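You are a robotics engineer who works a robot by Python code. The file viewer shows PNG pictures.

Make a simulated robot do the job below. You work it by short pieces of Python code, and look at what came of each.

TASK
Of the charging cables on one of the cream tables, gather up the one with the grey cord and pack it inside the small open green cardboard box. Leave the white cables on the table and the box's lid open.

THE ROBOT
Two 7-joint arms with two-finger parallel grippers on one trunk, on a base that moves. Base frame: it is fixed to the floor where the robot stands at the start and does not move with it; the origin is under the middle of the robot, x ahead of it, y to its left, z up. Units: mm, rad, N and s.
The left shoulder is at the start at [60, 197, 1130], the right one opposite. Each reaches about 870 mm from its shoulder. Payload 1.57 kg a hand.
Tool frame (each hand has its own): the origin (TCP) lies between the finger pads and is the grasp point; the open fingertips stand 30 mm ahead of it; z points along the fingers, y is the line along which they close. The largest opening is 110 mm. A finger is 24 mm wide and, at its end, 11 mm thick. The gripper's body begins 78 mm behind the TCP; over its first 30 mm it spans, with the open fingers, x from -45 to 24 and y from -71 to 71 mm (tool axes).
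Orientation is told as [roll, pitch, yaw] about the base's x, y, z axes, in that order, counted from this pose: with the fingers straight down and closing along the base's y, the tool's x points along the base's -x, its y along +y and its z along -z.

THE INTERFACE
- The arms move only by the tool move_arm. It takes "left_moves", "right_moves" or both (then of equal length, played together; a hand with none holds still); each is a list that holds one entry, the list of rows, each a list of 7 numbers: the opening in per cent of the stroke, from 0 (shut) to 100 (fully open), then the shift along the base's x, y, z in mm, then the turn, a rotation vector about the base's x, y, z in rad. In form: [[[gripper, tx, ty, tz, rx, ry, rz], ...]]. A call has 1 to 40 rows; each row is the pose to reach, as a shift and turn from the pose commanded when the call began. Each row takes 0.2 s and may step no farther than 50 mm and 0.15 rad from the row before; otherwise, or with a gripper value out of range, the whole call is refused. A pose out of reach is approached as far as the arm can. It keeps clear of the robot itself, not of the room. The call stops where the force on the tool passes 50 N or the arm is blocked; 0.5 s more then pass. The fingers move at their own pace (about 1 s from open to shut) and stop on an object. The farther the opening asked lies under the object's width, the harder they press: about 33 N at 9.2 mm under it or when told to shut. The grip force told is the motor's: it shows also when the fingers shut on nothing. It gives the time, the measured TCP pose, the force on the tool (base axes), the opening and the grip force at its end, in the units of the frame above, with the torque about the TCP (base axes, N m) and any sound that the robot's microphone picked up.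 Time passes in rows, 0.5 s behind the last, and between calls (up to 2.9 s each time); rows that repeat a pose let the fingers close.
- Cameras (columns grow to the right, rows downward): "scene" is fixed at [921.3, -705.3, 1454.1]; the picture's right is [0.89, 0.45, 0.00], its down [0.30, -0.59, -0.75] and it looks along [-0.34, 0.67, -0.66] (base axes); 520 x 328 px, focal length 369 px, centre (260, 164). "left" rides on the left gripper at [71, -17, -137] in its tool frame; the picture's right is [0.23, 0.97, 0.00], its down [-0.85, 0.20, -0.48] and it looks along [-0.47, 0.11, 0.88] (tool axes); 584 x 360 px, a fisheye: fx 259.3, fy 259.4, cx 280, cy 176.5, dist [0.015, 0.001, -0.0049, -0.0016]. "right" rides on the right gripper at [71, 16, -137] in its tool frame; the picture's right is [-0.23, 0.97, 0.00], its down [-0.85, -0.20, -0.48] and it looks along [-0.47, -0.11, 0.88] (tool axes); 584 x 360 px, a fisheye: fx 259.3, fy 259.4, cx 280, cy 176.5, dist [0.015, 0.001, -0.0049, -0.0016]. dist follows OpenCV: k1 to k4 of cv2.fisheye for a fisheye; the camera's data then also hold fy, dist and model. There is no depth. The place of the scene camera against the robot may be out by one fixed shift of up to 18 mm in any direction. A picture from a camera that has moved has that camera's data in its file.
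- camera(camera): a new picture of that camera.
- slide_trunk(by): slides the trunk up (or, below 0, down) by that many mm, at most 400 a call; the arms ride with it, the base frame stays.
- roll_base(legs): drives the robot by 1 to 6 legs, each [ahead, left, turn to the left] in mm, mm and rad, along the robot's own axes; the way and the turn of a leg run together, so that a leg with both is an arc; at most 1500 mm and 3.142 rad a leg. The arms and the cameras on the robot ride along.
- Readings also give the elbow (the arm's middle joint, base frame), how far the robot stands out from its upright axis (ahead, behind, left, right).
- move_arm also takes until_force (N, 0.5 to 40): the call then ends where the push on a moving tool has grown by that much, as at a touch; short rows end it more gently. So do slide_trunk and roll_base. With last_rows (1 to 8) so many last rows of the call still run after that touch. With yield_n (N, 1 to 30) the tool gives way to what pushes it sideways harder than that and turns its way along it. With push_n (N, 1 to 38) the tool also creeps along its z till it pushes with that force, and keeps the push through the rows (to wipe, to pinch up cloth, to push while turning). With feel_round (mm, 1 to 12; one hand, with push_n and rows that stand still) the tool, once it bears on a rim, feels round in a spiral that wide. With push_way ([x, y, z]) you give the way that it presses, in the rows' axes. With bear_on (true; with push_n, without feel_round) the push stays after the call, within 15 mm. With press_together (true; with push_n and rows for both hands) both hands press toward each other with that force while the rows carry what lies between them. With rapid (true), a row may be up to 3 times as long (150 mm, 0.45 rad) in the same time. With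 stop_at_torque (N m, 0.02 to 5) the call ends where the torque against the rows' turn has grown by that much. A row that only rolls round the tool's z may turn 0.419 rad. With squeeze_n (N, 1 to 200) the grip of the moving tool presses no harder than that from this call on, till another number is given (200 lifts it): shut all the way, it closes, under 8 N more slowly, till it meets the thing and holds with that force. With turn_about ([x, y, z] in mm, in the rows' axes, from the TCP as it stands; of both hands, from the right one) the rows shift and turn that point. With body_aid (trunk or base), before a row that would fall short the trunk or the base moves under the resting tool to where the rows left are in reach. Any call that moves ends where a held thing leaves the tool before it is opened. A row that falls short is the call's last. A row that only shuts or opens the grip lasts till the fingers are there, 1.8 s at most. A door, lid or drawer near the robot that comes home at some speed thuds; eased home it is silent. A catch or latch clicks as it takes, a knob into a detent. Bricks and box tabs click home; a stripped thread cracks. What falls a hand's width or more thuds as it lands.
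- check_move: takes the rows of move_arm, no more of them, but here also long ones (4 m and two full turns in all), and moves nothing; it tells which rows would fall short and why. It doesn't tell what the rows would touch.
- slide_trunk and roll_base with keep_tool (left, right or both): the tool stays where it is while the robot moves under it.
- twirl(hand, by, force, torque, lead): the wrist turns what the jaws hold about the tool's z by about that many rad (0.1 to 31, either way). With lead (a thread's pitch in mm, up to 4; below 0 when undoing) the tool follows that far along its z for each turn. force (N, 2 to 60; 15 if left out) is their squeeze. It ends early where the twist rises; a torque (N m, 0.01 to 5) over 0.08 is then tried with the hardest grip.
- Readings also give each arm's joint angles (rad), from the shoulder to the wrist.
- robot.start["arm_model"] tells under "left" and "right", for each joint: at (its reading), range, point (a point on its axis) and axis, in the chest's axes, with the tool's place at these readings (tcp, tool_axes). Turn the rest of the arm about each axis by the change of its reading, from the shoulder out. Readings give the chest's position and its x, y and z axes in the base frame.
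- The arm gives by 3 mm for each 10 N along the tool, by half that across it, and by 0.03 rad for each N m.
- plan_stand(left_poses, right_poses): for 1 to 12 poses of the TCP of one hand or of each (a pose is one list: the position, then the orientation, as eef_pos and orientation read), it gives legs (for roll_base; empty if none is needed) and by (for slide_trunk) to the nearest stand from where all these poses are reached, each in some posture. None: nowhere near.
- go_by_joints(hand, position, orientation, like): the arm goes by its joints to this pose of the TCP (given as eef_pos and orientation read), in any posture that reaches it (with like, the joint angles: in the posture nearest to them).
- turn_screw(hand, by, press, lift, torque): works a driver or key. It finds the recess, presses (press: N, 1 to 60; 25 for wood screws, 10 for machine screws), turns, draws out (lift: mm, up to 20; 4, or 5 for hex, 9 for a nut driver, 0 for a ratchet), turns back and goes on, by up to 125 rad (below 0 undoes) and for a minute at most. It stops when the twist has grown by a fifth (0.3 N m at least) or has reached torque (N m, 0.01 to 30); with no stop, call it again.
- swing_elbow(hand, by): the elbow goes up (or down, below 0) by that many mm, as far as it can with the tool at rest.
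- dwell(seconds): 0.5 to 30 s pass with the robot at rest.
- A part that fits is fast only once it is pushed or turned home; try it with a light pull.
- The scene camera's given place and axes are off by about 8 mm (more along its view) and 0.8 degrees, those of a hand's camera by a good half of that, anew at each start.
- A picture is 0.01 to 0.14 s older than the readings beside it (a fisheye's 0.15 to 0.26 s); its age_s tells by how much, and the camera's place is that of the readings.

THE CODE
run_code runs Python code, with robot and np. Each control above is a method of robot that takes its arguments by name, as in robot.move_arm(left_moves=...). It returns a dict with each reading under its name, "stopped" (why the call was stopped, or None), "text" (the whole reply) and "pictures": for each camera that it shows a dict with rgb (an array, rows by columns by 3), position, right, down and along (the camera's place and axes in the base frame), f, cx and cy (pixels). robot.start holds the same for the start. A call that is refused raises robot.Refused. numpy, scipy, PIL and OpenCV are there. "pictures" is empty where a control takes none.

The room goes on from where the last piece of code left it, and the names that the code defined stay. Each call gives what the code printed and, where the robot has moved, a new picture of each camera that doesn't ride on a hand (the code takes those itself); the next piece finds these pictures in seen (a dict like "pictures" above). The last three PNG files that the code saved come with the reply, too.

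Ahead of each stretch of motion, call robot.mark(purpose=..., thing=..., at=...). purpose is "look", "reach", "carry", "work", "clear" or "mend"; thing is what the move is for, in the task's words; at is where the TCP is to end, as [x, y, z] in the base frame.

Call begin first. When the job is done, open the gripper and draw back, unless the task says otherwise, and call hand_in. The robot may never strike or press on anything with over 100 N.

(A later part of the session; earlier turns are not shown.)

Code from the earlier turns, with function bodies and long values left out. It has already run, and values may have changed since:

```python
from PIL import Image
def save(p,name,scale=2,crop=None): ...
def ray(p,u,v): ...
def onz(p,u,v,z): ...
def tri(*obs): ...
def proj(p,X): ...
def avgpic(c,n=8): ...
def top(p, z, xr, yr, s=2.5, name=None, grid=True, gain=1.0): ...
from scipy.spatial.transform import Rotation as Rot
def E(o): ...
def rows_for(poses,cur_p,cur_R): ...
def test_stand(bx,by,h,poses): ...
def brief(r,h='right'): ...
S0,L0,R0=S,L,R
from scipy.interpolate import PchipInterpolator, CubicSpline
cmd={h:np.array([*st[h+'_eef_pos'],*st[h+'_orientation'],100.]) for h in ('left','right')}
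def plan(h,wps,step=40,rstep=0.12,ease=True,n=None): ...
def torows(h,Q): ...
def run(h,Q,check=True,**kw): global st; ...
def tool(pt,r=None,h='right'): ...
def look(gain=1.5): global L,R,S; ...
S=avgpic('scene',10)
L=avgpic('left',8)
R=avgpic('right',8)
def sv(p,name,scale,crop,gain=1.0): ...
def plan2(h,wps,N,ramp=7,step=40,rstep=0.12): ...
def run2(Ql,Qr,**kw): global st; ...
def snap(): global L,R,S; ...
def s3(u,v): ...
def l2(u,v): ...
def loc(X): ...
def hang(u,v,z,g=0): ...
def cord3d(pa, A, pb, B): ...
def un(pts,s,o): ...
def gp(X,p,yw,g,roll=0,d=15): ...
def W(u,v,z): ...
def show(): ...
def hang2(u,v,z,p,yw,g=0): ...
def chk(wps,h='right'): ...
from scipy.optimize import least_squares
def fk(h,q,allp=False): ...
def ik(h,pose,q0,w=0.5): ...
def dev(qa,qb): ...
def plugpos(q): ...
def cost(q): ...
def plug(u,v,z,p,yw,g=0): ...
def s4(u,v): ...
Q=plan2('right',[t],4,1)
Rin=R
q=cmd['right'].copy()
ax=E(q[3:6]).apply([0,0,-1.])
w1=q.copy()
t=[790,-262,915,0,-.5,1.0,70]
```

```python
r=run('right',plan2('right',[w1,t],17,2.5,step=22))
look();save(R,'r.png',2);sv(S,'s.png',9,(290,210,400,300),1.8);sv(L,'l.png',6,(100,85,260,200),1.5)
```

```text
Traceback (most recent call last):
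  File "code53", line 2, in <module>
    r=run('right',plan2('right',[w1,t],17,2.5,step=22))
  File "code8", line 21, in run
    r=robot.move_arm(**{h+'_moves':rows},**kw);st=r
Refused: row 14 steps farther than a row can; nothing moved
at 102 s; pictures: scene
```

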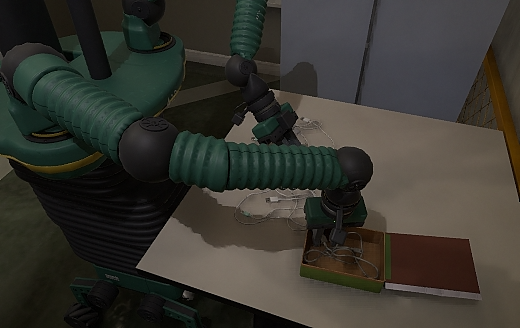

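```python
def plan3(h,wps,step=30,rstep=0.125,ramp=2,N=None):
    Wp=np.array([cmd[h]]+[list(w) for w in wps],float)
    dist=lambda a,b:max(np.linalg.norm(b[:3]-a[:3])/step,(E(b[3:6])*E(a[3:6]).inv()).magnitude()/rstep,1e-6)
    t=np.r_[0,np.cumsum([dist(a,b) for a,b in zip(Wp[:-1],Wp[1:])])];f=PchipInterpolator(t,Wp,axis=0)
    tt=np.linspace(0,t[-1],300);D=f(tt);s=np.r_[0,np.cumsum([dist(a,b) for a,b in zip(D[:-1],D[1:])])]
    N=N or int(np.ceil(s[-1]+ramp));i=np.arange(N)+.5;w=np.minimum(1,np.minimum(i,N-i)/ramp)
    return f(np.interp(np.cumsum(w)/w.sum()*s[-1],s,tt))
r=run('right',plan3('right',[w1,t],step=22))
look();save(R,'r.png',2);sv(S,'s.png',9,(290,210,400,300),1.8);sv(L,'l.png',6,(100,85,260,200),1.5)
```

```text
t 104.8 stop None {'eef_pos': [787.9, -264.2, 915.8], 'orientation': [0.002, -0.499, 1.003], 'force': [-1.0, -0.2, 0.4], 'wrist_torque': [0.02, -0.01, 0.0], 'opening': 75.9, 'gripper_force': 0.0, 'joint angles': [1.091, 1.346, 1.384, 1.784, -1.288, 0.852, -0.197], 'elbow': [498.0, -564.6, 1197.1]} None
at 105 s; pictures: scene, r.png, s.png, l.png
```

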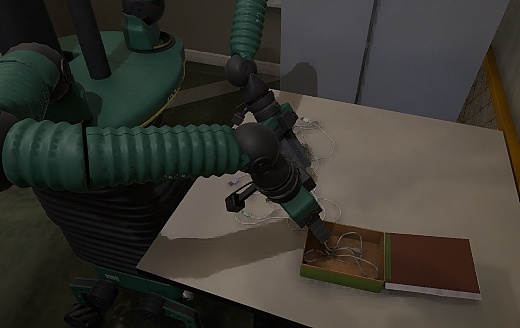

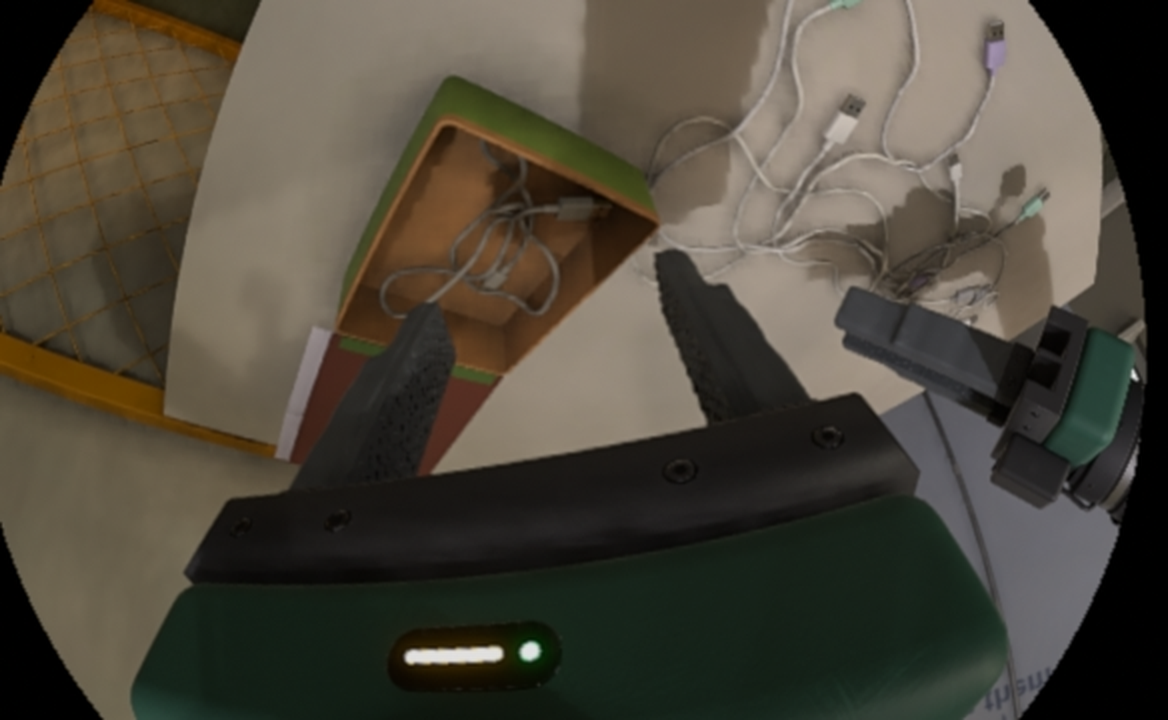

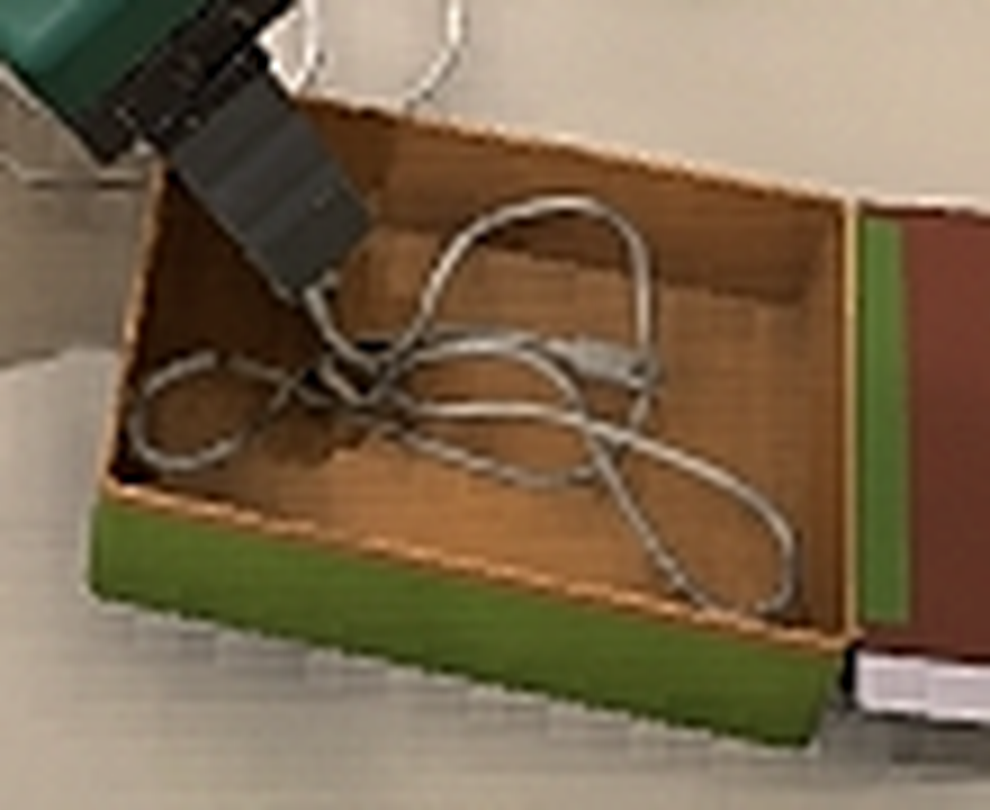

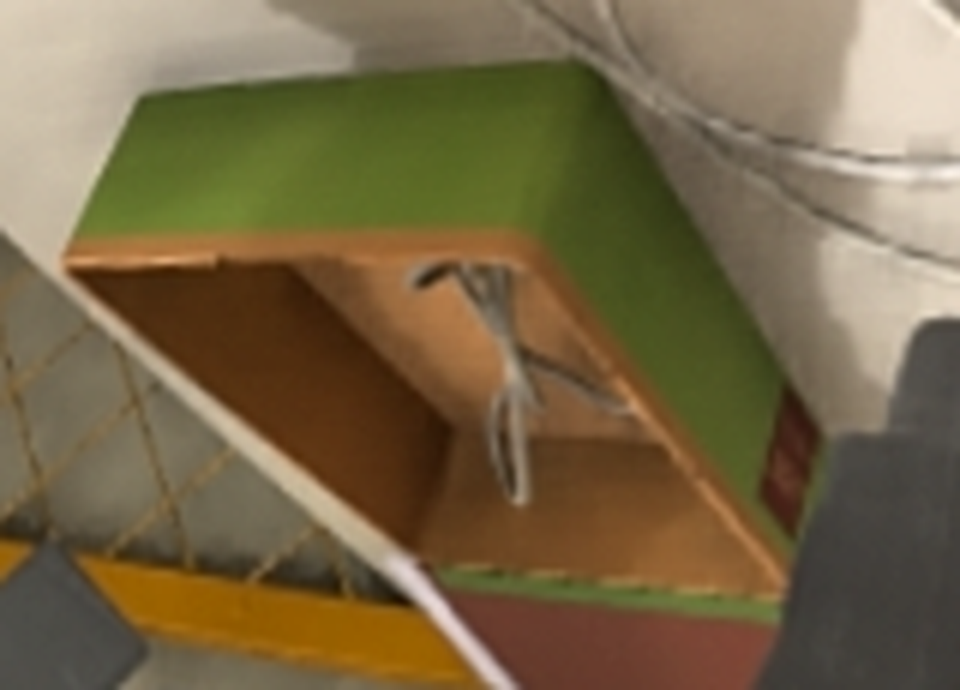

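```python
def s9(p): return un(p,9,(290,210))
print('rim',tri((R,*un([(448,119)],2,(0,0))[0]),(S,*s9([(108,485)])[0])),tri((R,*un([(335,332)],2,(0,0))[0]),(S,*s9([(850,640)])[0])))
print('last loop');cord3d(R,un([(555,208),(520,215),(490,225),(478,255),(455,280),(432,300),(400,316),(383,295),(400,273),(450,268),(480,278),(505,255),(515,225)],2,(0,0)),S,s9([(310,290),(345,350),(390,395),(430,412),(520,408),(620,432),(720,475),(785,530),(785,595),(745,618),(690,595),(640,530),(595,440),(550,365),(490,345),(420,360),(370,395)]))
print('first loop');cord3d(R,un([(483,143),(488,158),(498,166),(522,160),(524,178),(512,193)],2,(0,0)),Rin,un([(560,225),(585,185),(625,152),(670,140),(692,160),(688,195),(650,222),(600,230),(560,226)],2,(0,0)))
print('apex2');cord3d(R,un([(530,240),(552,262),(555,290),(540,312),(515,300),(490,292),(460,270),(455,245),(475,220)],2,(0,0)),S,s9([(410,345),(445,270),(490,222),(570,202),(620,218),(645,280),(645,370),(630,440),(580,475),(520,478),(450,455),(380,425)]))
a=top(L0,774,(420,860),(-280,260),1.5);b=top(R,774,(420,860),(-280,260),1.5)
Image.fromarray(np.hstack([a,b])).save('t.png')
```

```text
rim (array([ 802.1, -296.4,  813.5]), [np.float64(6.3), np.float64(6.3)]) (array([ 958.8, -265.8,  818.1]), [np.float64(7.6), np.float64(7.6)])
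last loop
[([842.0, -186.0, 744.0], [-21.0, 35.0, 744.0], 0.0), ([854.0, -169.0, 720.0], [-5.0, 48.0, 720.0], 0.2), ([954.0, -40.0, 531.0], [121.0, 152.0, 531.0], 0.1), ([904.0, -105.0, 626.0], [57.0, 100.0, 626.0], 0.1), ([843.0, -184.0, 742.0], [-19.0, 36.0, 742.0], 0.3)]
[([946.0, -109.0, 602.0], [98.0, 87.0, 602.0], 0.1), ([924.0, -132.0, 638.0], [71.0, 69.0, 638.0], 0.1)]
[([928.0, -164.0, 675.0], [68.0, 37.0, 675.0], 2.6)]
[([949.0, -162.0, 690.0], [89.0, 34.0, 690.0], 0.2), ([913.0, -192.0, 736.0], [47.0, 13.0, 736.0], 0.2)]
[([854.0, -255.0, 837.0], [-24.0, -36.0, 837.0], 0.0), ([863.0, -248.0, 827.0], [-13.0, -31.0, 827.0], 0.0), ([947.0, -187.0, 734.0], [82.0, 10.0, 734.0], 0.3), ([908.0, -216.0, 776.0], [38.0, -9.0, 776.0], 0.3), ([853.0, -256.0, 839.0], [-25.0, -36.0, 839.0], 0.0)]
[([854.0, -268.0, 856.0], [-27.0, -48.0, 856.0], 0.1), ([867.0, -259.0, 843.0], [-13.0, -42.0, 843.0], 0.0), ([946.0, -208.0, 766.0], [76.0, -10.0, 766.0], 0.3), ([908.0, -233.0, 803.0], [33.0, -26.0, 803.0], 0.1), ([855.0, -266.0, 855.0], [-25.0, -47.0, 855.0], 0.2)]
[([946.0, -233.0, 791.0], [71.0, -34.0, 791.0], 0.1), ([912.0, -251.0, 820.0], [34.0, -45.0, 820.0], 0.1)]
[([927.0, -254.0, 800.0], [47.0, -50.0, 800.0], 3.8)]
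[([926.0, -242.0, 779.0], [49.0, -39.0, 779.0], 6.4)]
[([944.0, -195.0, 728.0], [77.0, 4.0, 728.0], 0.0), ([921.0, -211.0, 754.0], [51.0, -7.0, 754.0], 0.2)]
[([840.0, -251.0, 844.0], [-37.0, -28.0, 844.0], 0.2), ([876.0, -222.0, 802.0], [4.0, -8.0, 802.0], 0.1), ([944.0, -165.0, 722.0], [83.0, 33.0, 722.0], 0.1), ([899.0, -202.0, 774.0], [31.0, 6.0, 774.0], 0.3), ([856.0, -238.0, 826.0], [-19.0, -19.0, 826.0], 0.1)]
[([839.0, -235.0, 820.0], [-34.0, -13.0, 820.0], 0.2), ([870.0, -206.0, 778.0], [3.0, 9.0, 778.0], 0.1), ([947.0, -133.0, 674.0], [93.0, 63.0, 674.0], 0.1), ([899.0, -178.0, 738.0], [37.0, 30.0, 738.0], 0.1), ([852.0, -223.0, 803.0], [-19.0, -4.0, 803.0], 0.0)]
[([950.0, -114.0, 618.0], [101.0, 81.0, 618.0], 0.1), ([916.0, -149.0, 671.0], [59.0, 55.0, 671.0], 0.1)]
first loop
[([809.0, -273.0, 792.0], [-72.0, -43.0, 792.0], 0.9)]
[([818.0, -264.0, 786.0], [-62.0, -36.0, 786.0], 0.1), ([808.0, -273.0, 805.0], [-73.0, -43.0, 805.0], 0.0)]
[([821.0, -254.0, 780.0], [-56.0, -27.0, 780.0], 0.1), ([806.0, -268.0, 809.0], [-74.0, -38.0, 809.0], 0.1)]
[([821.0, -235.0, 757.0], [-52.0, -9.0, 757.0], 0.3), ([802.0, -256.0, 797.0], [-75.0, -25.0, 797.0], 0.2)]
[([825.0, -231.0, 768.0], [-47.0, -6.0, 768.0], 0.1), ([809.0, -249.0, 799.0], [-67.0, -20.0, 799.0], 0.1)]
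[([828.0, -238.0, 784.0], [-46.0, -13.0, 784.0], 0.3), ([812.0, -254.0, 811.0], [-64.0, -25.0, 811.0], 0.0)]
apex2
[([899.0, -150.0, 705.0], [43.0, 57.0, 705.0], 0.2)]
[([850.0, -187.0, 787.0], [-13.0, 32.0, 787.0], 0.3), ([899.0, -126.0, 715.0], [48.0, 80.0, 715.0], 0.5)]
[([854.0, -182.0, 804.0], [-7.0, 36.0, 804.0], 0.2), ([894.0, -133.0, 752.0], [42.0, 75.0, 752.0], 0.4)]
[([858.0, -194.0, 824.0], [-7.0, 24.0, 824.0], 0.3), ([894.0, -154.0, 783.0], [37.0, 55.0, 783.0], 0.0)]
[([854.0, -216.0, 829.0], [-15.0, 3.0, 829.0], 0.2), ([900.0, -170.0, 777.0], [39.0, 37.0, 777.0], 0.3)]
[([854.0, -233.0, 833.0], [-19.0, -14.0, 833.0], 0.1), ([903.0, -190.0, 778.0], [38.0, 17.0, 778.0], 0.1)]
[([888.0, -226.0, 789.0], [16.0, -15.0, 789.0], 0.1)]
[([854.0, -253.0, 816.0], [-24.0, -34.0, 816.0], 3.4)]
[([851.0, -241.0, 794.0], [-23.0, -21.0, 794.0], 6.0)]
at 105 s; pictures: t.png
```

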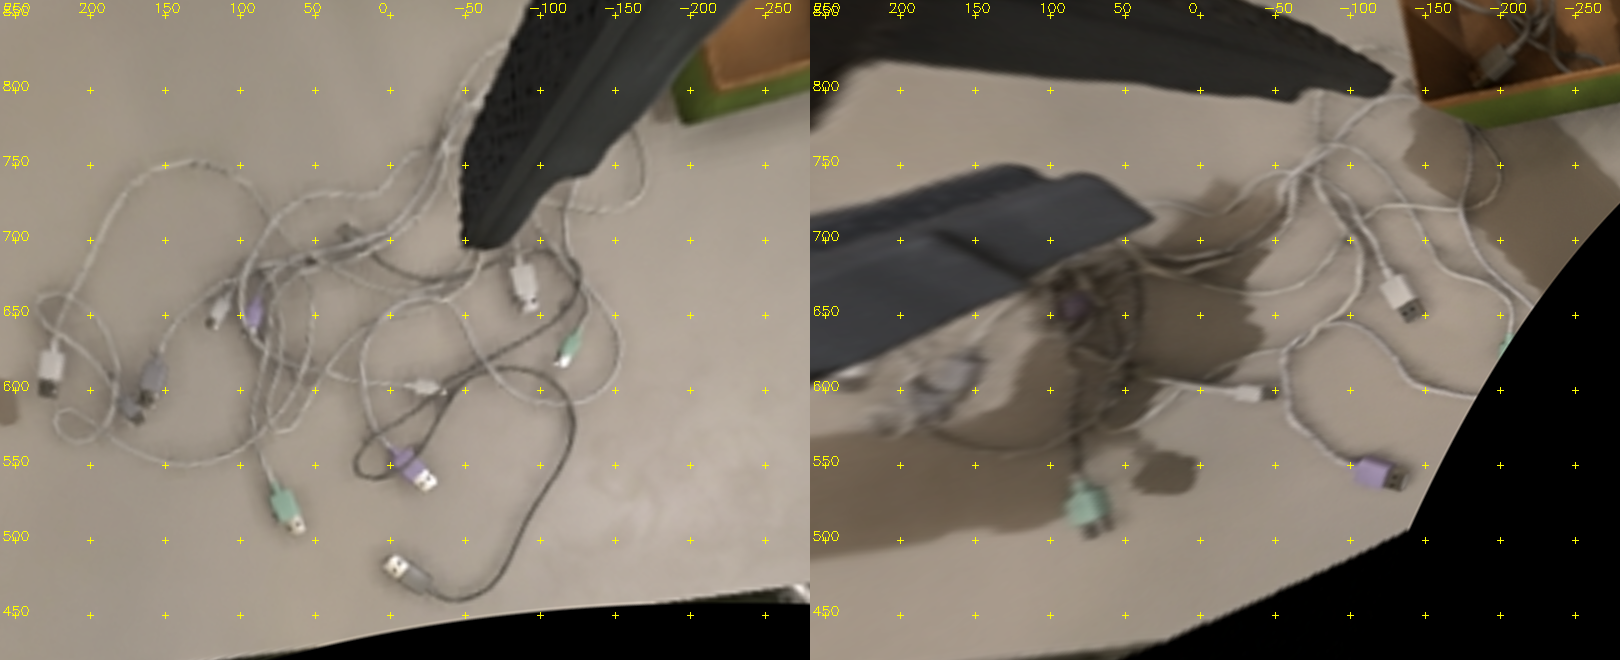

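```python
Cn=np.array([W(-80.5,-60,816),W(80.5,-60,816),W(80.5,60,816),W(-80.5,60,816)])
def align(p,idx,px):
    def mk(x):
        q=dict(p);Rr=Rot.from_rotvec(x[:3])
        for k in ('right','down','along'): q[k]=Rr.apply(np.array(p[k]))
        q['position']=np.array(p['position'])+x[3:];return q
    s=least_squares(lambda x:np.r_[(proj(mk(x),Cn[idx])-px).ravel(),x[:3]/0.02,x[3:]/5],np.zeros(6));print(s.x.round(3),s.fun[:-6].round(1));return mk(s.x)
Sa=align(S,[0,1,2],s9([(106,487),(852,642),(853,200)]))
Ra=align(R,[0,1,2,3],un([(446,116),(333,333),(505,377),(660,220)],2,(0,0)))
Ria=align(Rin,[0,1,2],un([(762,68),(108,78),(212,418)],2,(0,0)))
La=align(L,[0,1,2,3],un([(60,262),(415,563),(790,598),(535,250)],6,(100,85)))
print('last loop')
A=un([(540,280),(510,258),(470,232),(420,233),(360,235),(290,222),(230,205),(195,180),(195,140),(230,124),(280,150),(320,205),(355,255),(410,277),(470,260),(495,225),(525,228)],2,(0,0))
cord3d(Ria,A,Ra,un([(555,208),(520,215),(490,225),(478,255),(455,280),(432,300),(400,316),(383,295),(400,273),(450,268),(480,278),(505,255),(515,225),(500,208),(520,203)],2,(0,0)))
print('with L')
cord3d(Ria,A[2:12],La,un([(470,270),(500,330),(515,380),(495,410),(497,460),(515,500),(525,480),(520,410)],6,(100,85)))
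print('apex2')
cord3d(Ria,un([(317,270),(330,325),(345,380),(385,388),(425,376)],2,(0,0)),Ra,un([(530,240),(552,262),(555,290),(540,312),(515,300),(490,292),(460,270),(455,245),(475,220)],2,(0,0)))
print('first');cord3d(Ria,un([(585,185),(625,152),(670,140),(692,160),(688,195),(650,222),(600,230),(560,226)],2,(0,0)),Ra,un([(515,190),(500,160),(490,140),(483,143),(488,158),(498,166),(520,156),(524,178),(512,193),(490,208)],2,(0,0)))
sv(R,'r.png',6,(150,30,350,200),1.7)
```

```text
[-0.001  0.003 -0.004  0.017  0.57  -0.014] [-0.  -0.2  0.2 -0.1 -0.1  0.4]
[7.000e-03 1.100e-02 2.500e-02 9.772e+00 9.249e+00 2.198e+00] [-0.6  0.7  0.7 -0.  -0.6 -1.   0.7  0.3]
[-8.0000e-03 -5.0000e-03  2.0000e-03  1.8600e-01  1.0557e+01  1.0790e+00] [-0.   0.3 -0.5  0.   0.5 -0.3]
[ 0.008  0.007  0.015 -2.216  1.312  5.177] [-0.3 -0.4 -0.3 -0.4  1.3  0.1 -0.4  0.7]
last loop
[([830.0, -208.0, 790.0], [-37.0, 16.0, 790.0], 0.1), ([841.0, -242.0, 850.0], [-33.0, -20.0, 850.0], 0.0), ([836.0, -226.0, 821.0], [-35.0, -3.0, 821.0], 0.1)]
[([841.0, -210.0, 785.0], [-27.0, 11.0, 785.0], 0.1), ([847.0, -242.0, 845.0], [-28.0, -22.0, 845.0], 0.2), ([842.0, -215.0, 795.0], [-27.0, 6.0, 795.0], 0.3)]
[([855.0, -214.0, 782.0], [-14.0, 4.0, 782.0], 0.2), ([855.0, -224.0, 800.0], [-16.0, -5.0, 800.0], 0.0), ([856.0, -247.0, 848.0], [-21.0, -28.0, 848.0], 0.0), ([856.0, -241.0, 836.0], [-19.0, -22.0, 836.0], 0.1), ([855.0, -208.0, 769.0], [-12.0, 10.0, 769.0], 0.2), ([855.0, -203.0, 758.0], [-11.0, 15.0, 758.0], 0.1)]
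[([874.0, -192.0, 748.0], [9.0, 21.0, 748.0], 0.2), ([870.0, -212.0, 785.0], [2.0, 3.0, 785.0], 0.0), ([866.0, -236.0, 832.0], [-8.0, -20.0, 832.0], 0.0), ([867.0, -231.0, 822.0], [-6.0, -15.0, 822.0], 0.1), ([875.0, -185.0, 735.0], [12.0, 28.0, 735.0], 0.3), ([878.0, -175.0, 714.0], [17.0, 38.0, 714.0], 0.0)]
[([914.0, -146.0, 678.0], [59.0, 58.0, 678.0], 0.2), ([896.0, -191.0, 758.0], [31.0, 17.0, 758.0], 0.1), ([890.0, -206.0, 785.0], [21.0, 4.0, 785.0], 0.0), ([887.0, -214.0, 798.0], [17.0, -3.0, 798.0], 0.3), ([917.0, -140.0, 667.0], [63.0, 63.0, 667.0], 0.1), ([928.0, -113.0, 618.0], [79.0, 87.0, 618.0], 0.2)]
[([1008.0, -72.0, 550.0], [166.0, 109.0, 550.0], 0.5), ([1005.0, -77.0, 557.0], [162.0, 105.0, 557.0], 0.0), ([909.0, -212.0, 796.0], [39.0, -6.0, 796.0], 0.1), ([928.0, -185.0, 748.0], [64.0, 16.0, 748.0], 0.2), ([1056.0, -3.0, 428.0], [229.0, 166.0, 428.0], 0.7), ([1068.0, 12.0, 399.0], [243.0, 178.0, 399.0], 0.3)]
[([933.0, -211.0, 791.0], [63.0, -10.0, 791.0], 0.1), ([1000.0, -145.0, 670.0], [143.0, 40.0, 670.0], 0.4)]
[([941.0, -222.0, 799.0], [69.0, -22.0, 799.0], 0.3), ([1051.0, -137.0, 630.0], [194.0, 36.0, 630.0], 0.3)]
[([956.0, -225.0, 777.0], [82.0, -29.0, 777.0], 0.0), ([973.0, -215.0, 750.0], [101.0, -22.0, 750.0], 0.1)]
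[([927.0, -242.0, 803.0], [50.0, -39.0, 803.0], 0.1), ([929.0, -241.0, 799.0], [52.0, -38.0, 799.0], 0.1)]
[([896.0, -251.0, 839.0], [17.0, -41.0, 839.0], 0.3), ([921.0, -228.0, 780.0], [47.0, -24.0, 780.0], 0.3)]
[([888.0, -238.0, 832.0], [14.0, -26.0, 832.0], 0.2), ([906.0, -212.0, 780.0], [36.0, -5.0, 780.0], 0.5)]
[([930.0, -95.0, 616.0], [86.0, 104.0, 616.0], 0.1), ([888.0, -204.0, 794.0], [21.0, 6.0, 794.0], 0.2), ([914.0, -138.0, 686.0], [60.0, 66.0, 686.0], 0.2)]
[([882.0, -125.0, 676.0], [32.0, 85.0, 676.0], 0.3), ([870.0, -200.0, 792.0], [4.0, 15.0, 792.0], 0.0), ([871.0, -193.0, 782.0], [7.0, 21.0, 782.0], 0.1)]
[([853.0, -192.0, 760.0], [-11.0, 26.0, 760.0], 0.2), ([854.0, -235.0, 836.0], [-19.0, -16.0, 836.0], 0.1), ([853.0, -202.0, 777.0], [-13.0, 17.0, 777.0], 0.1)]
[([852.0, -255.0, 859.0], [-26.0, -35.0, 859.0], 0.0), ([851.0, -247.0, 841.0], [-25.0, -27.0, 841.0], 0.3), ([848.0, -217.0, 779.0], [-22.0, 3.0, 779.0], 0.2), ([848.0, -217.0, 777.0], [-21.0, 3.0, 777.0], 0.0)]
[([848.0, -257.0, 863.0], [-30.0, -37.0, 863.0], 0.0), ([846.0, -250.0, 847.0], [-30.0, -29.0, 847.0], 0.1), ([840.0, -225.0, 793.0], [-31.0, -3.0, 793.0], 0.0), ([840.0, -224.0, 790.0], [-31.0, -2.0, 790.0], 0.0)]
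with L
[([855.0, -215.0, 783.0], [-14.0, 3.0, 783.0], 0.1)]
[([870.0, -213.0, 787.0], [1.0, 2.0, 787.0], 0.0)]
[([886.0, -215.0, 799.0], [16.0, -3.0, 799.0], 0.2)]
[([906.0, -217.0, 805.0], [35.0, -10.0, 805.0], 0.0), ([909.0, -213.0, 799.0], [39.0, -7.0, 799.0], 0.3)]
[([926.0, -219.0, 804.0], [54.0, -16.0, 804.0], 0.2), ([927.0, -218.0, 802.0], [55.0, -15.0, 802.0], 0.0)]
[([940.0, -223.0, 800.0], [67.0, -23.0, 800.0], 0.2)]
[([947.0, -231.0, 790.0], [72.0, -33.0, 790.0], 0.2), ([952.0, -228.0, 783.0], [77.0, -31.0, 783.0], 0.0)]
[([940.0, -234.0, 780.0], [64.0, -34.0, 780.0], 0.3)]
[([921.0, -228.0, 780.0], [47.0, -24.0, 780.0], 0.0)]
[([900.0, -219.0, 796.0], [29.0, -11.0, 796.0], 0.0)]
apex2
[([906.0, -184.0, 776.0], [43.0, 23.0, 776.0], 0.3)]
[([932.0, -69.0, 666.0], [93.0, 128.0, 666.0], 0.3), ([898.0, -168.0, 786.0], [38.0, 40.0, 786.0], 0.0)]
[([892.0, -135.0, 778.0], [40.0, 73.0, 778.0], 0.0), ([889.0, -150.0, 793.0], [33.0, 59.0, 793.0], 0.1)]
[([873.0, -157.0, 799.0], [16.0, 56.0, 799.0], 0.0), ([871.0, -172.0, 815.0], [10.0, 41.0, 815.0], 0.2)]
[([859.0, -164.0, 796.0], [1.0, 52.0, 796.0], 0.2), ([858.0, -195.0, 830.0], [-6.0, 22.0, 830.0], 0.2)]
first
[([825.0, -238.0, 779.0], [-49.0, -13.0, 779.0], 0.3), ([825.0, -239.0, 780.0], [-49.0, -14.0, 780.0], 0.1)]
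[([817.0, -253.0, 781.0], [-59.0, -25.0, 781.0], 0.0), ([819.0, -255.0, 788.0], [-58.0, -28.0, 788.0], 0.1)]
[([812.0, -264.0, 799.0], [-67.0, -35.0, 799.0], 0.4)]
[([807.0, -262.0, 806.0], [-72.0, -32.0, 806.0], 0.1), ([809.0, -264.0, 812.0], [-70.0, -34.0, 812.0], 0.0)]
[([808.0, -256.0, 815.0], [-69.0, -26.0, 815.0], 0.1), ([807.0, -256.0, 814.0], [-70.0, -26.0, 814.0], 0.1)]
[([813.0, -245.0, 813.0], [-62.0, -17.0, 813.0], 0.0), ([809.0, -241.0, 801.0], [-65.0, -12.0, 801.0], 0.1), ([818.0, -251.0, 828.0], [-58.0, -24.0, 828.0], 0.0)]
[([821.0, -234.0, 801.0], [-51.0, -8.0, 801.0], 0.2), ([818.0, -230.0, 790.0], [-53.0, -3.0, 790.0], 0.1), ([822.0, -236.0, 804.0], [-51.0, -10.0, 804.0], 0.1)]
[([829.0, -226.0, 786.0], [-42.0, -1.0, 786.0], 0.4), ([827.0, -220.0, 771.0], [-43.0, 5.0, 771.0], 0.1), ([830.0, -228.0, 790.0], [-41.0, -4.0, 790.0], 0.1)]
at 105 s; pictures: r.png
```

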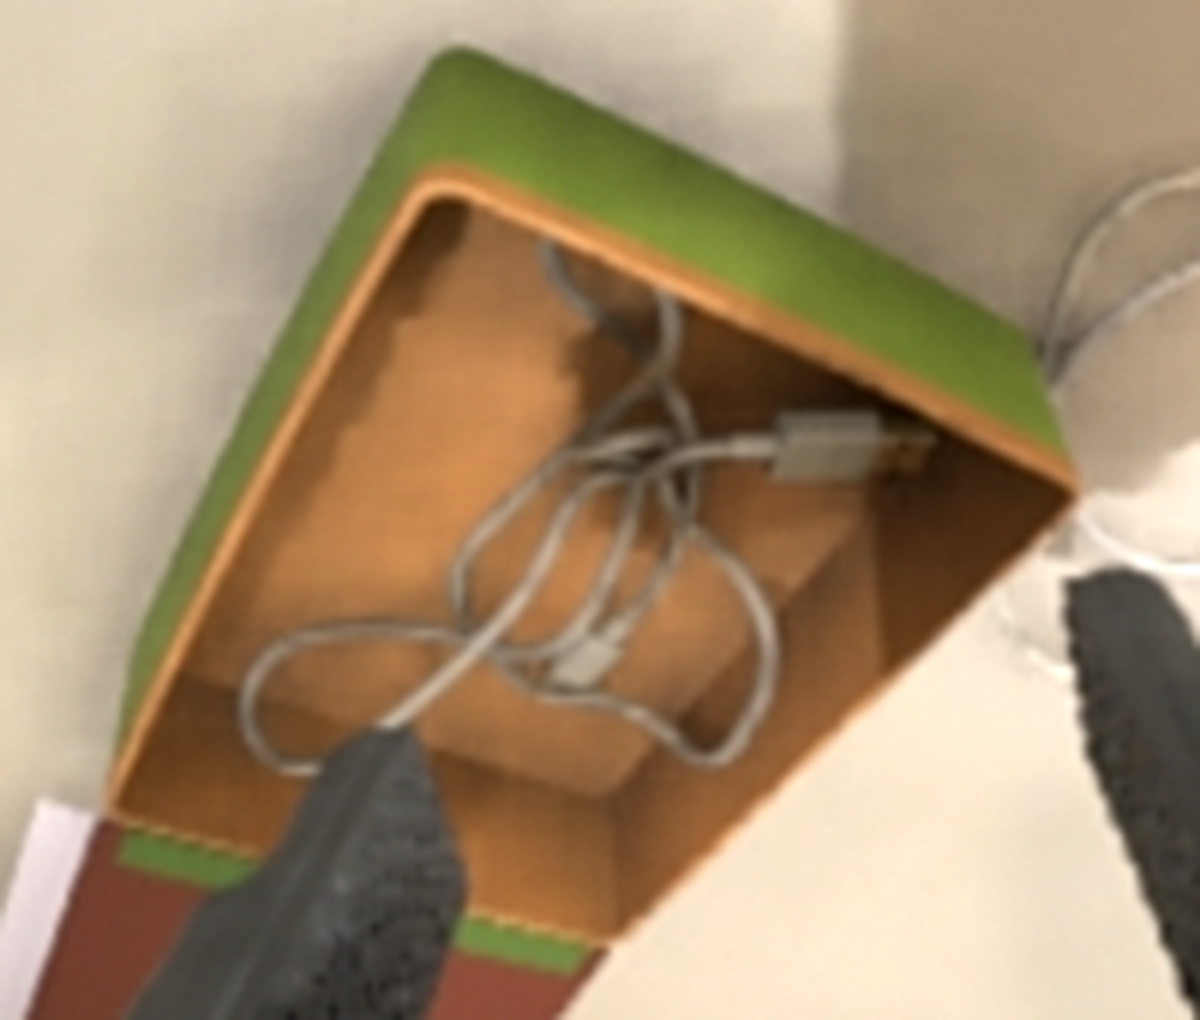

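```python
Qr=plan3('right',[[680,-265,870,0,-.15,1.22,35],[636,-262,822,0,0,1.3,30]],step=28)
Ql=plan3('left',[[600,120,1040,0,-.3,0.1,100]],N=len(Qr)+1,step=40)
Qr=plan3('right',[[680,-265,870,0,-.15,1.22,35],[636,-262,822,0,0,1.3,30]],N=len(Ql))
print(len(Ql),np.linalg.norm(np.diff(Ql[:,:3],axis=0),axis=1).max())
robot.mark(purpose='mend',thing='white cables',at=[636,-152,801])
r=run2(Ql,Qr)
look();top(R,773,(480,800),(-330,50),3,'t.png');top(L,773,(420,860),(-280,260),2.2,'l.png')
```

```text
10 34.36931771216887
t 107.3 stop None {'eef_pos': [600.7, 121.9, 1041.2], 'orientation': [-0.004, -0.301, 0.102], 'force': [-0.2, -0.1, 0.5], 'wrist_torque': [-0.01, 0.01, 0.01], 'opening': 110.0, 'gripper_force': 0.1, 'joint angles': [1.276, 0.541, 1.508, 2.119, -0.799, 0.81, 0.555], 'elbow': [250.1, 193.6, 1395.1]} None
t 107.3 stop None {'eef_pos': [635.7, -265.0, 821.5], 'orientation': [0.008, -0.001, 1.304], 'force': [-0.1, -0.5, 0.7], 'wrist_torque': [0.01, -0.04, 0.02], 'opening': 33.7, 'gripper_force': 0.1, 'joint angles': [0.885, 1.234, 1.14, 2.096, -1.461, 1.038, 0.002], 'elbow': [531.6, -514.2, 1220.5]} None
at 107 s; pictures: scene, t.png, l.png
```

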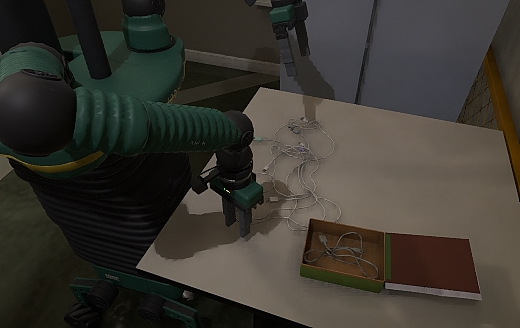

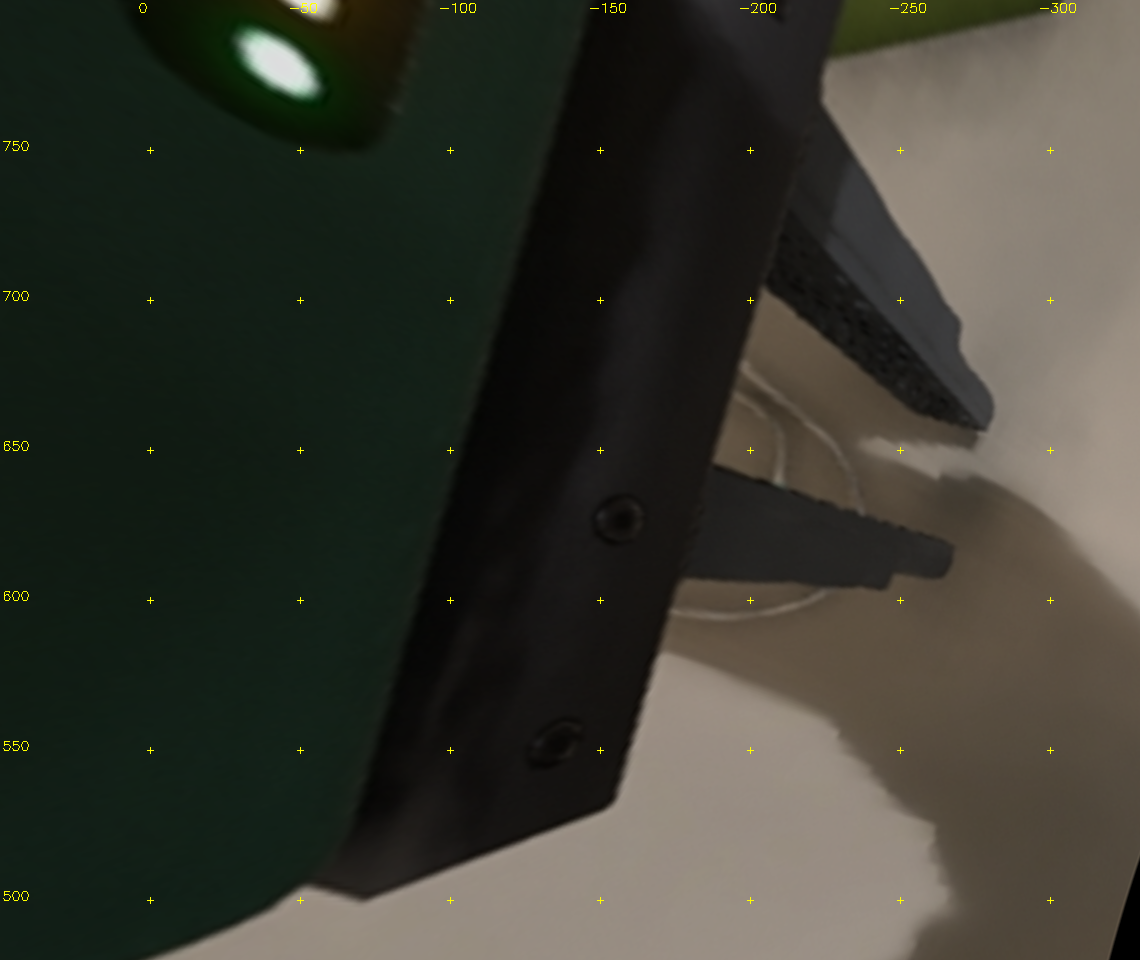

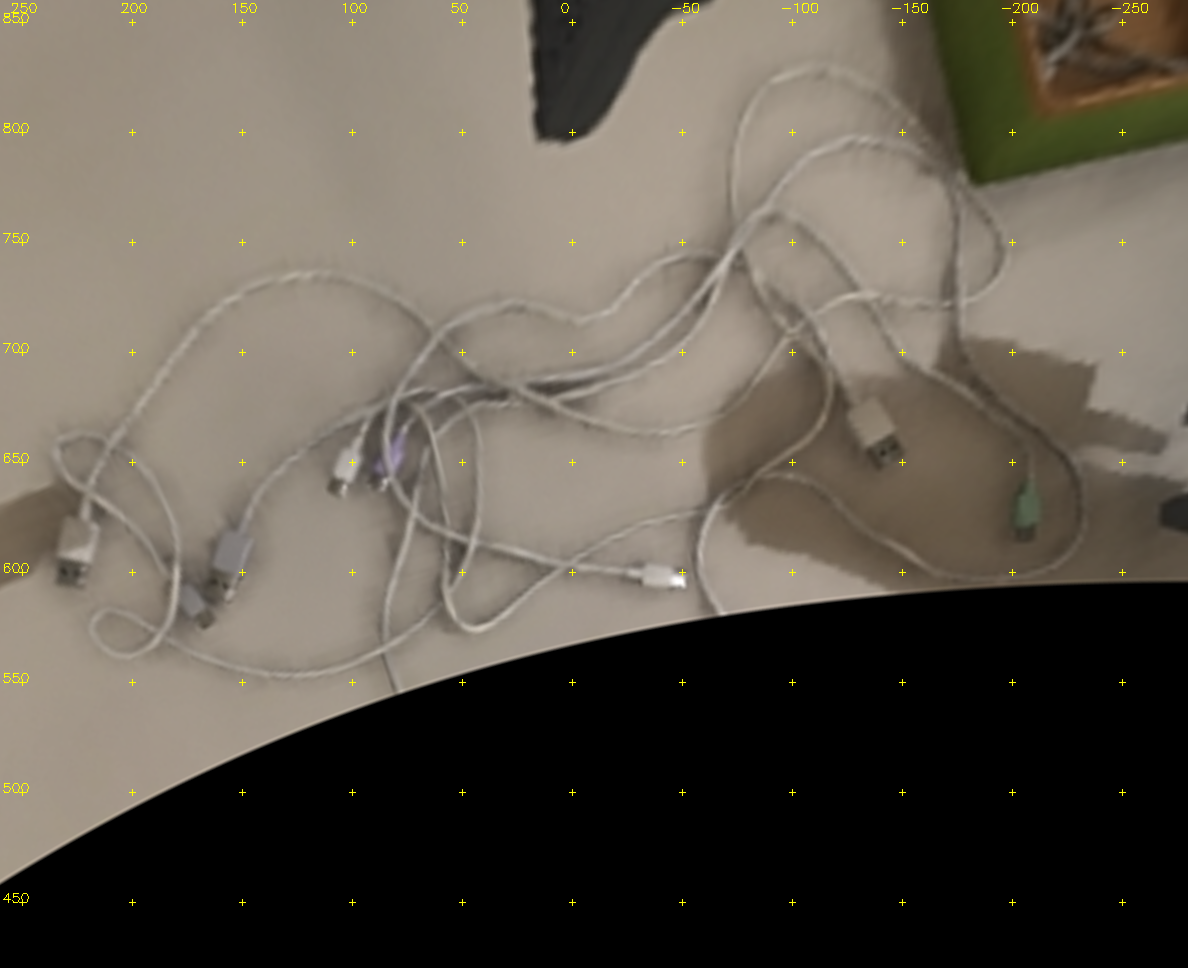

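```python
r=run('right',np.array([[638,-259,812,0,0,1.33,30],[639,-256,805,0,0,1.36,30],[639,-255,802,0,0,1.38,30]]))
Q=np.vstack([cmd['right'],plan3('right',[[639,-148,802,0,0,1.45,30]],step=16)])
r=run('right',Q,push_n=2)
look();top(S,772,(420,860),(-280,260),2.2,'t.png',gain=1.5);top(L,773,(420,860),(-280,260),2.2,'l.png')
```

```text
t 108.3 stop None {'eef_pos': [638.9, -255.5, 801.8], 'orientation': [0.001, 0.002, 1.381], 'force': [-0.5, 0.5, 0.1], 'wrist_torque': [-0.01, -0.03, 0.01], 'opening': 33.7, 'gripper_force': 0.0, 'joint angles': [0.834, 1.267, 1.094, 2.065, -1.508, 1.018, -0.042], 'elbow': [543.0, -503.5, 1207.7]} None
t 110.7 stop None {'eef_pos': [637.2, -147.5, 800.0], 'orientation': [0.003, 0.008, 1.45], 'force': [-0.3, -0.7, 1.3], 'wrist_torque': [0.01, -0.01, -0.04], 'opening': 33.7, 'gripper_force': 0.1, 'joint angles': [0.506, 1.309, 1.098, 1.888, -1.445, 1.056, 0.037], 'elbow': [576.1, -414.9, 1193.8]} None
at 111 s; pictures: scene, t.png, l.png
```

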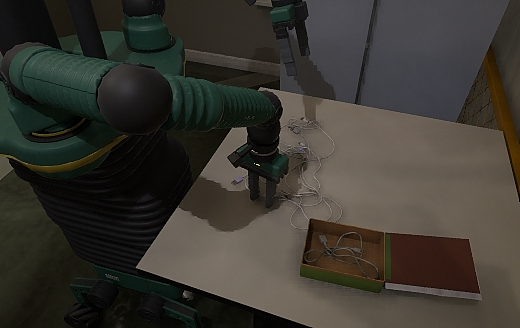

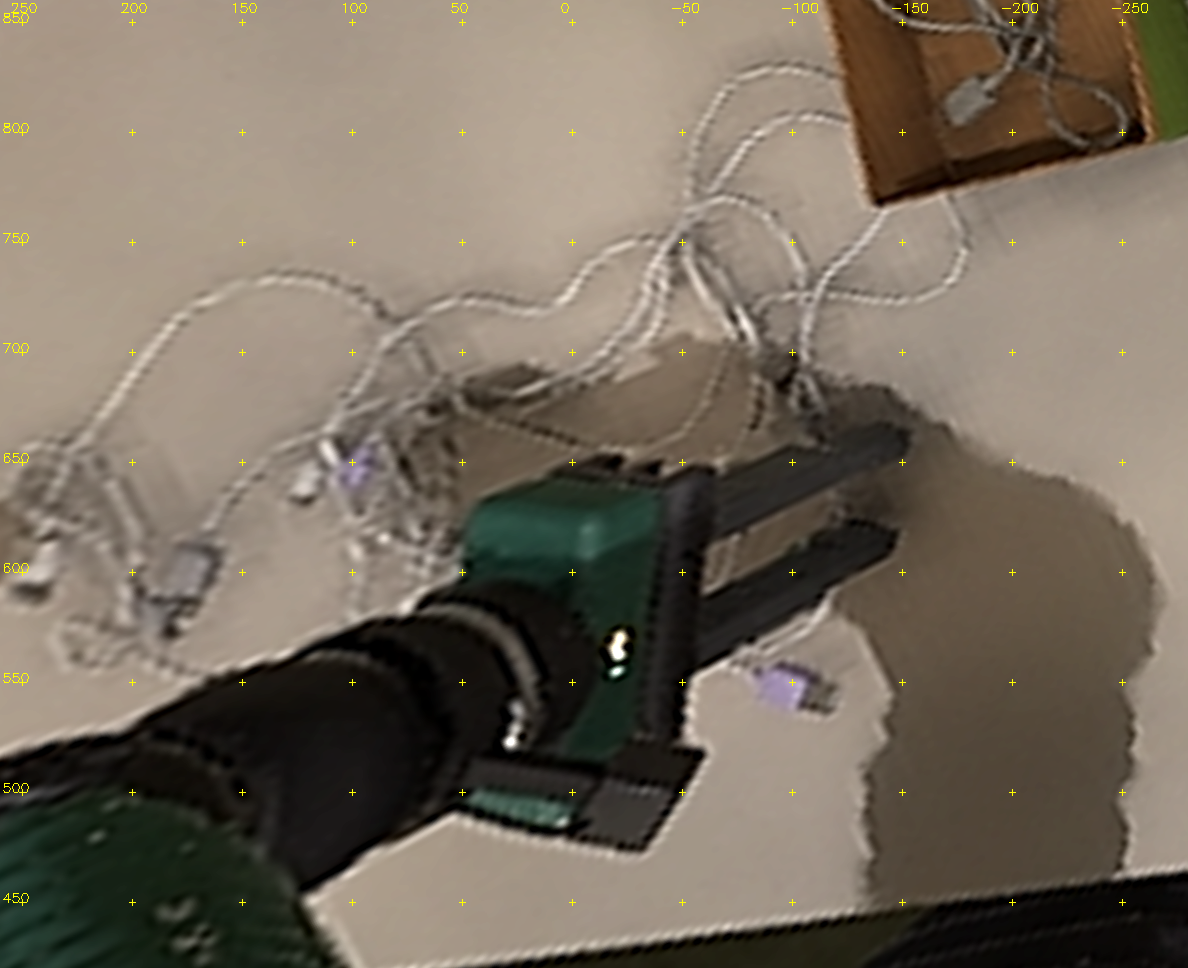

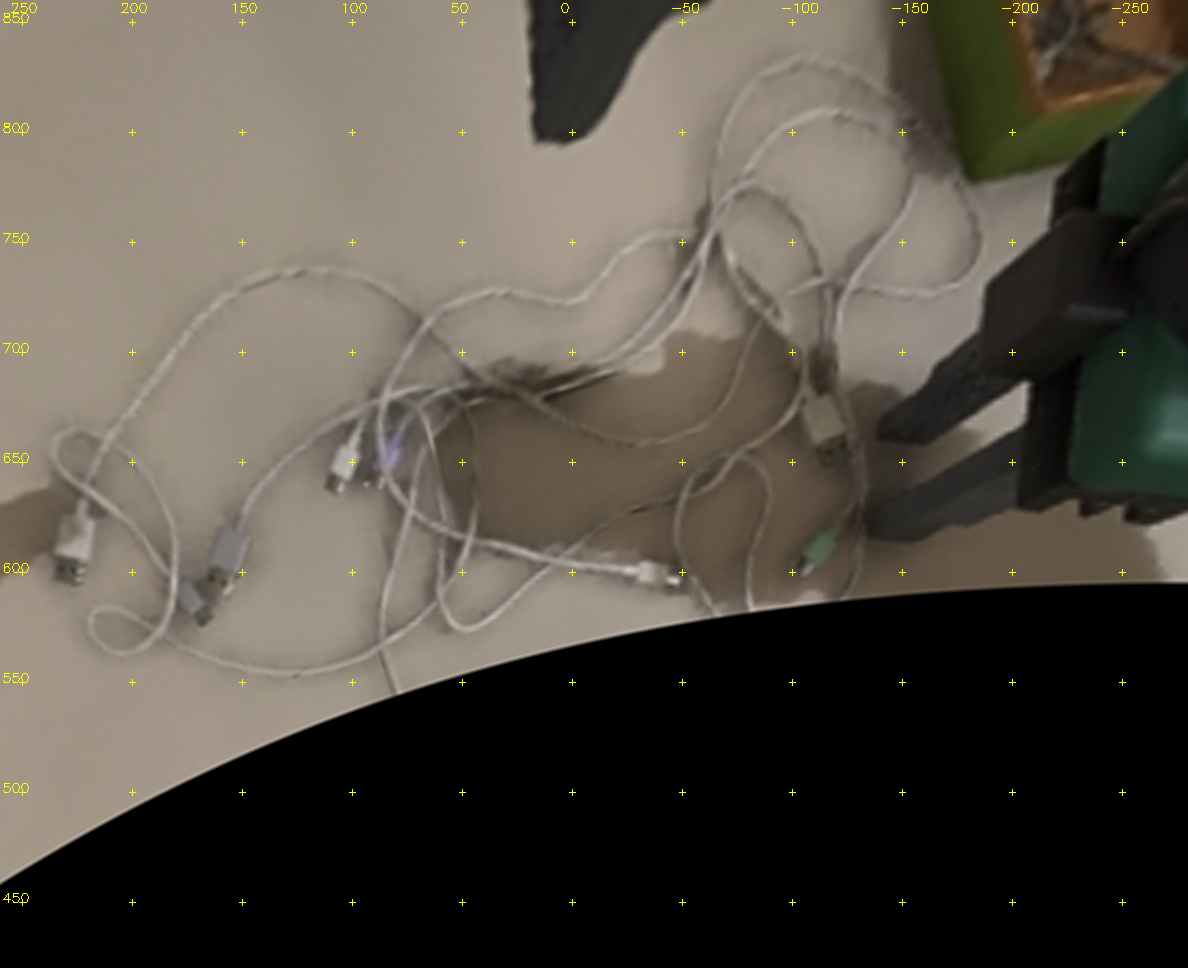

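```python
cmd['right'][2]=799.5
robot.mark(purpose='mend',thing='white cables',at=[549,-20,806])
r=run('right',plan3('right',[[636,-152,818,0,0,1.45,28],[590,-132,830,0,0,1.33,25],[551,-109,820,0,0,1.23,25]],step=24))
look();top(R,776,(480,660),(-190,-10),5.5,'t.png');save(R,'r.png',4,(160,80,400,260))
```

```text
t 113.2 stop None {'eef_pos': [549.2, -108.4, 820.3], 'orientation': [0.004, -0.002, 1.23], 'force': [-0.1, -0.2, -0.3], 'wrist_torque': [0.03, 0.03, -0.01], 'opening': 28.1, 'gripper_force': 0.0, 'joint angles': [0.401, 1.236, 1.138, 2.112, -1.48, 1.031, 0.581], 'elbow': [577.0, -378.7, 1219.6]} None
at 113 s; pictures: scene, t.png, r.png
```

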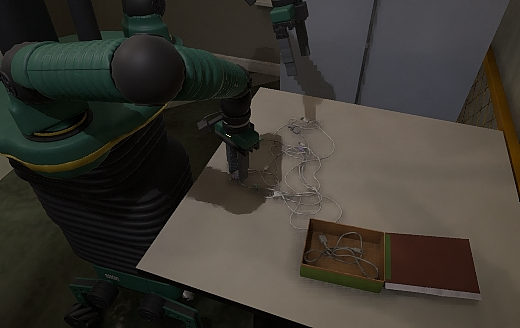

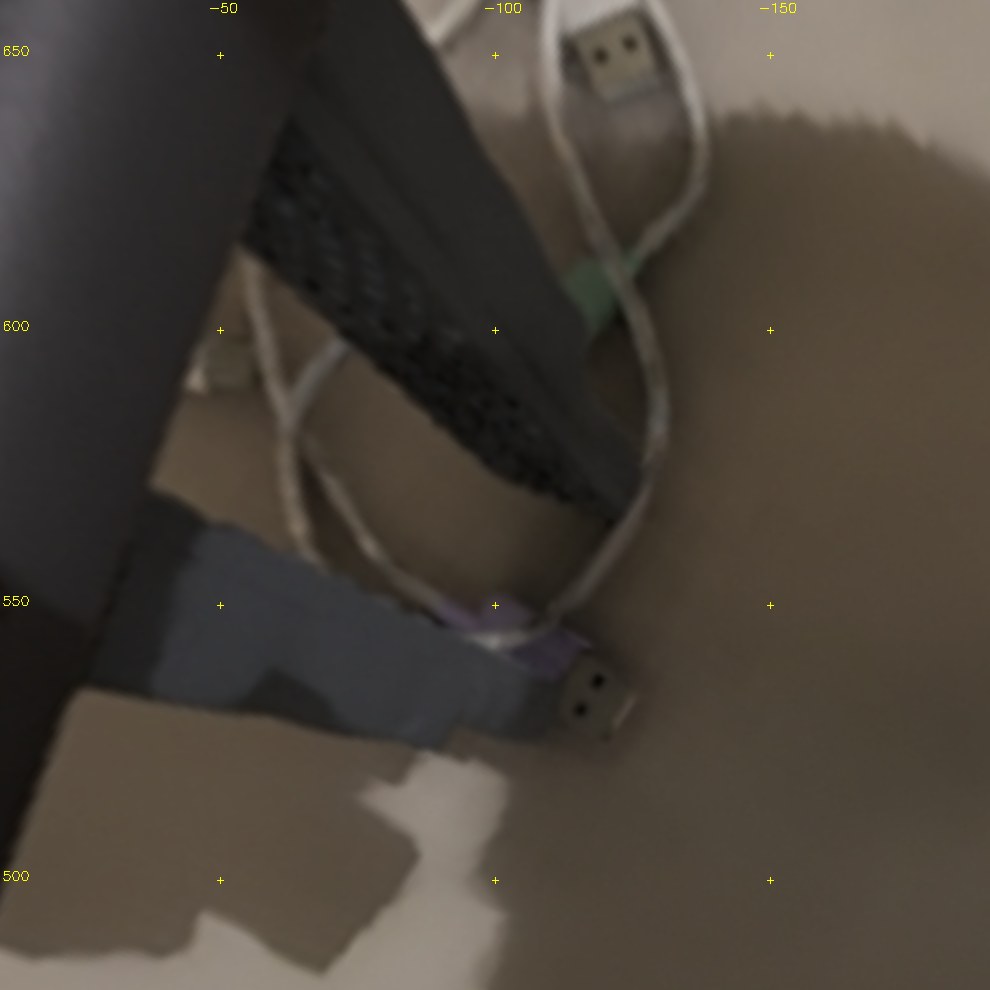

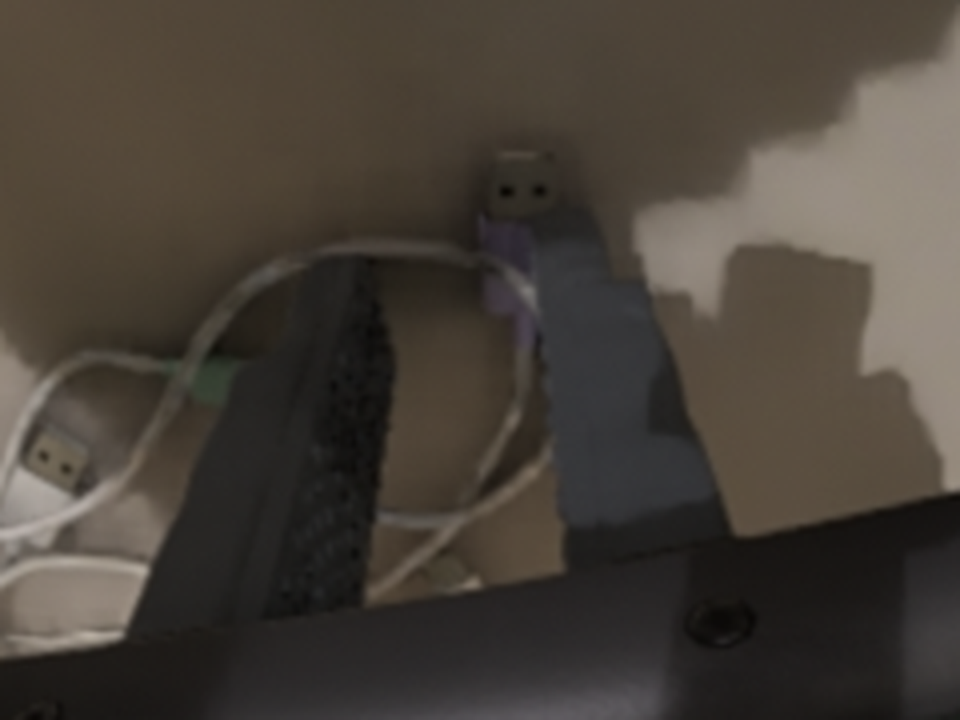

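```python
S=avgpic('scene',10)
sv(S,'s.png',10,(205,140,315,225),2.2);sv(L,'l.png',6,(60,0,280,110),1.4);sv(R,'r.png',2,(0,0,584,360),1.6)
```

```text
at 113 s; pictures: s.png, l.png, r.png
```

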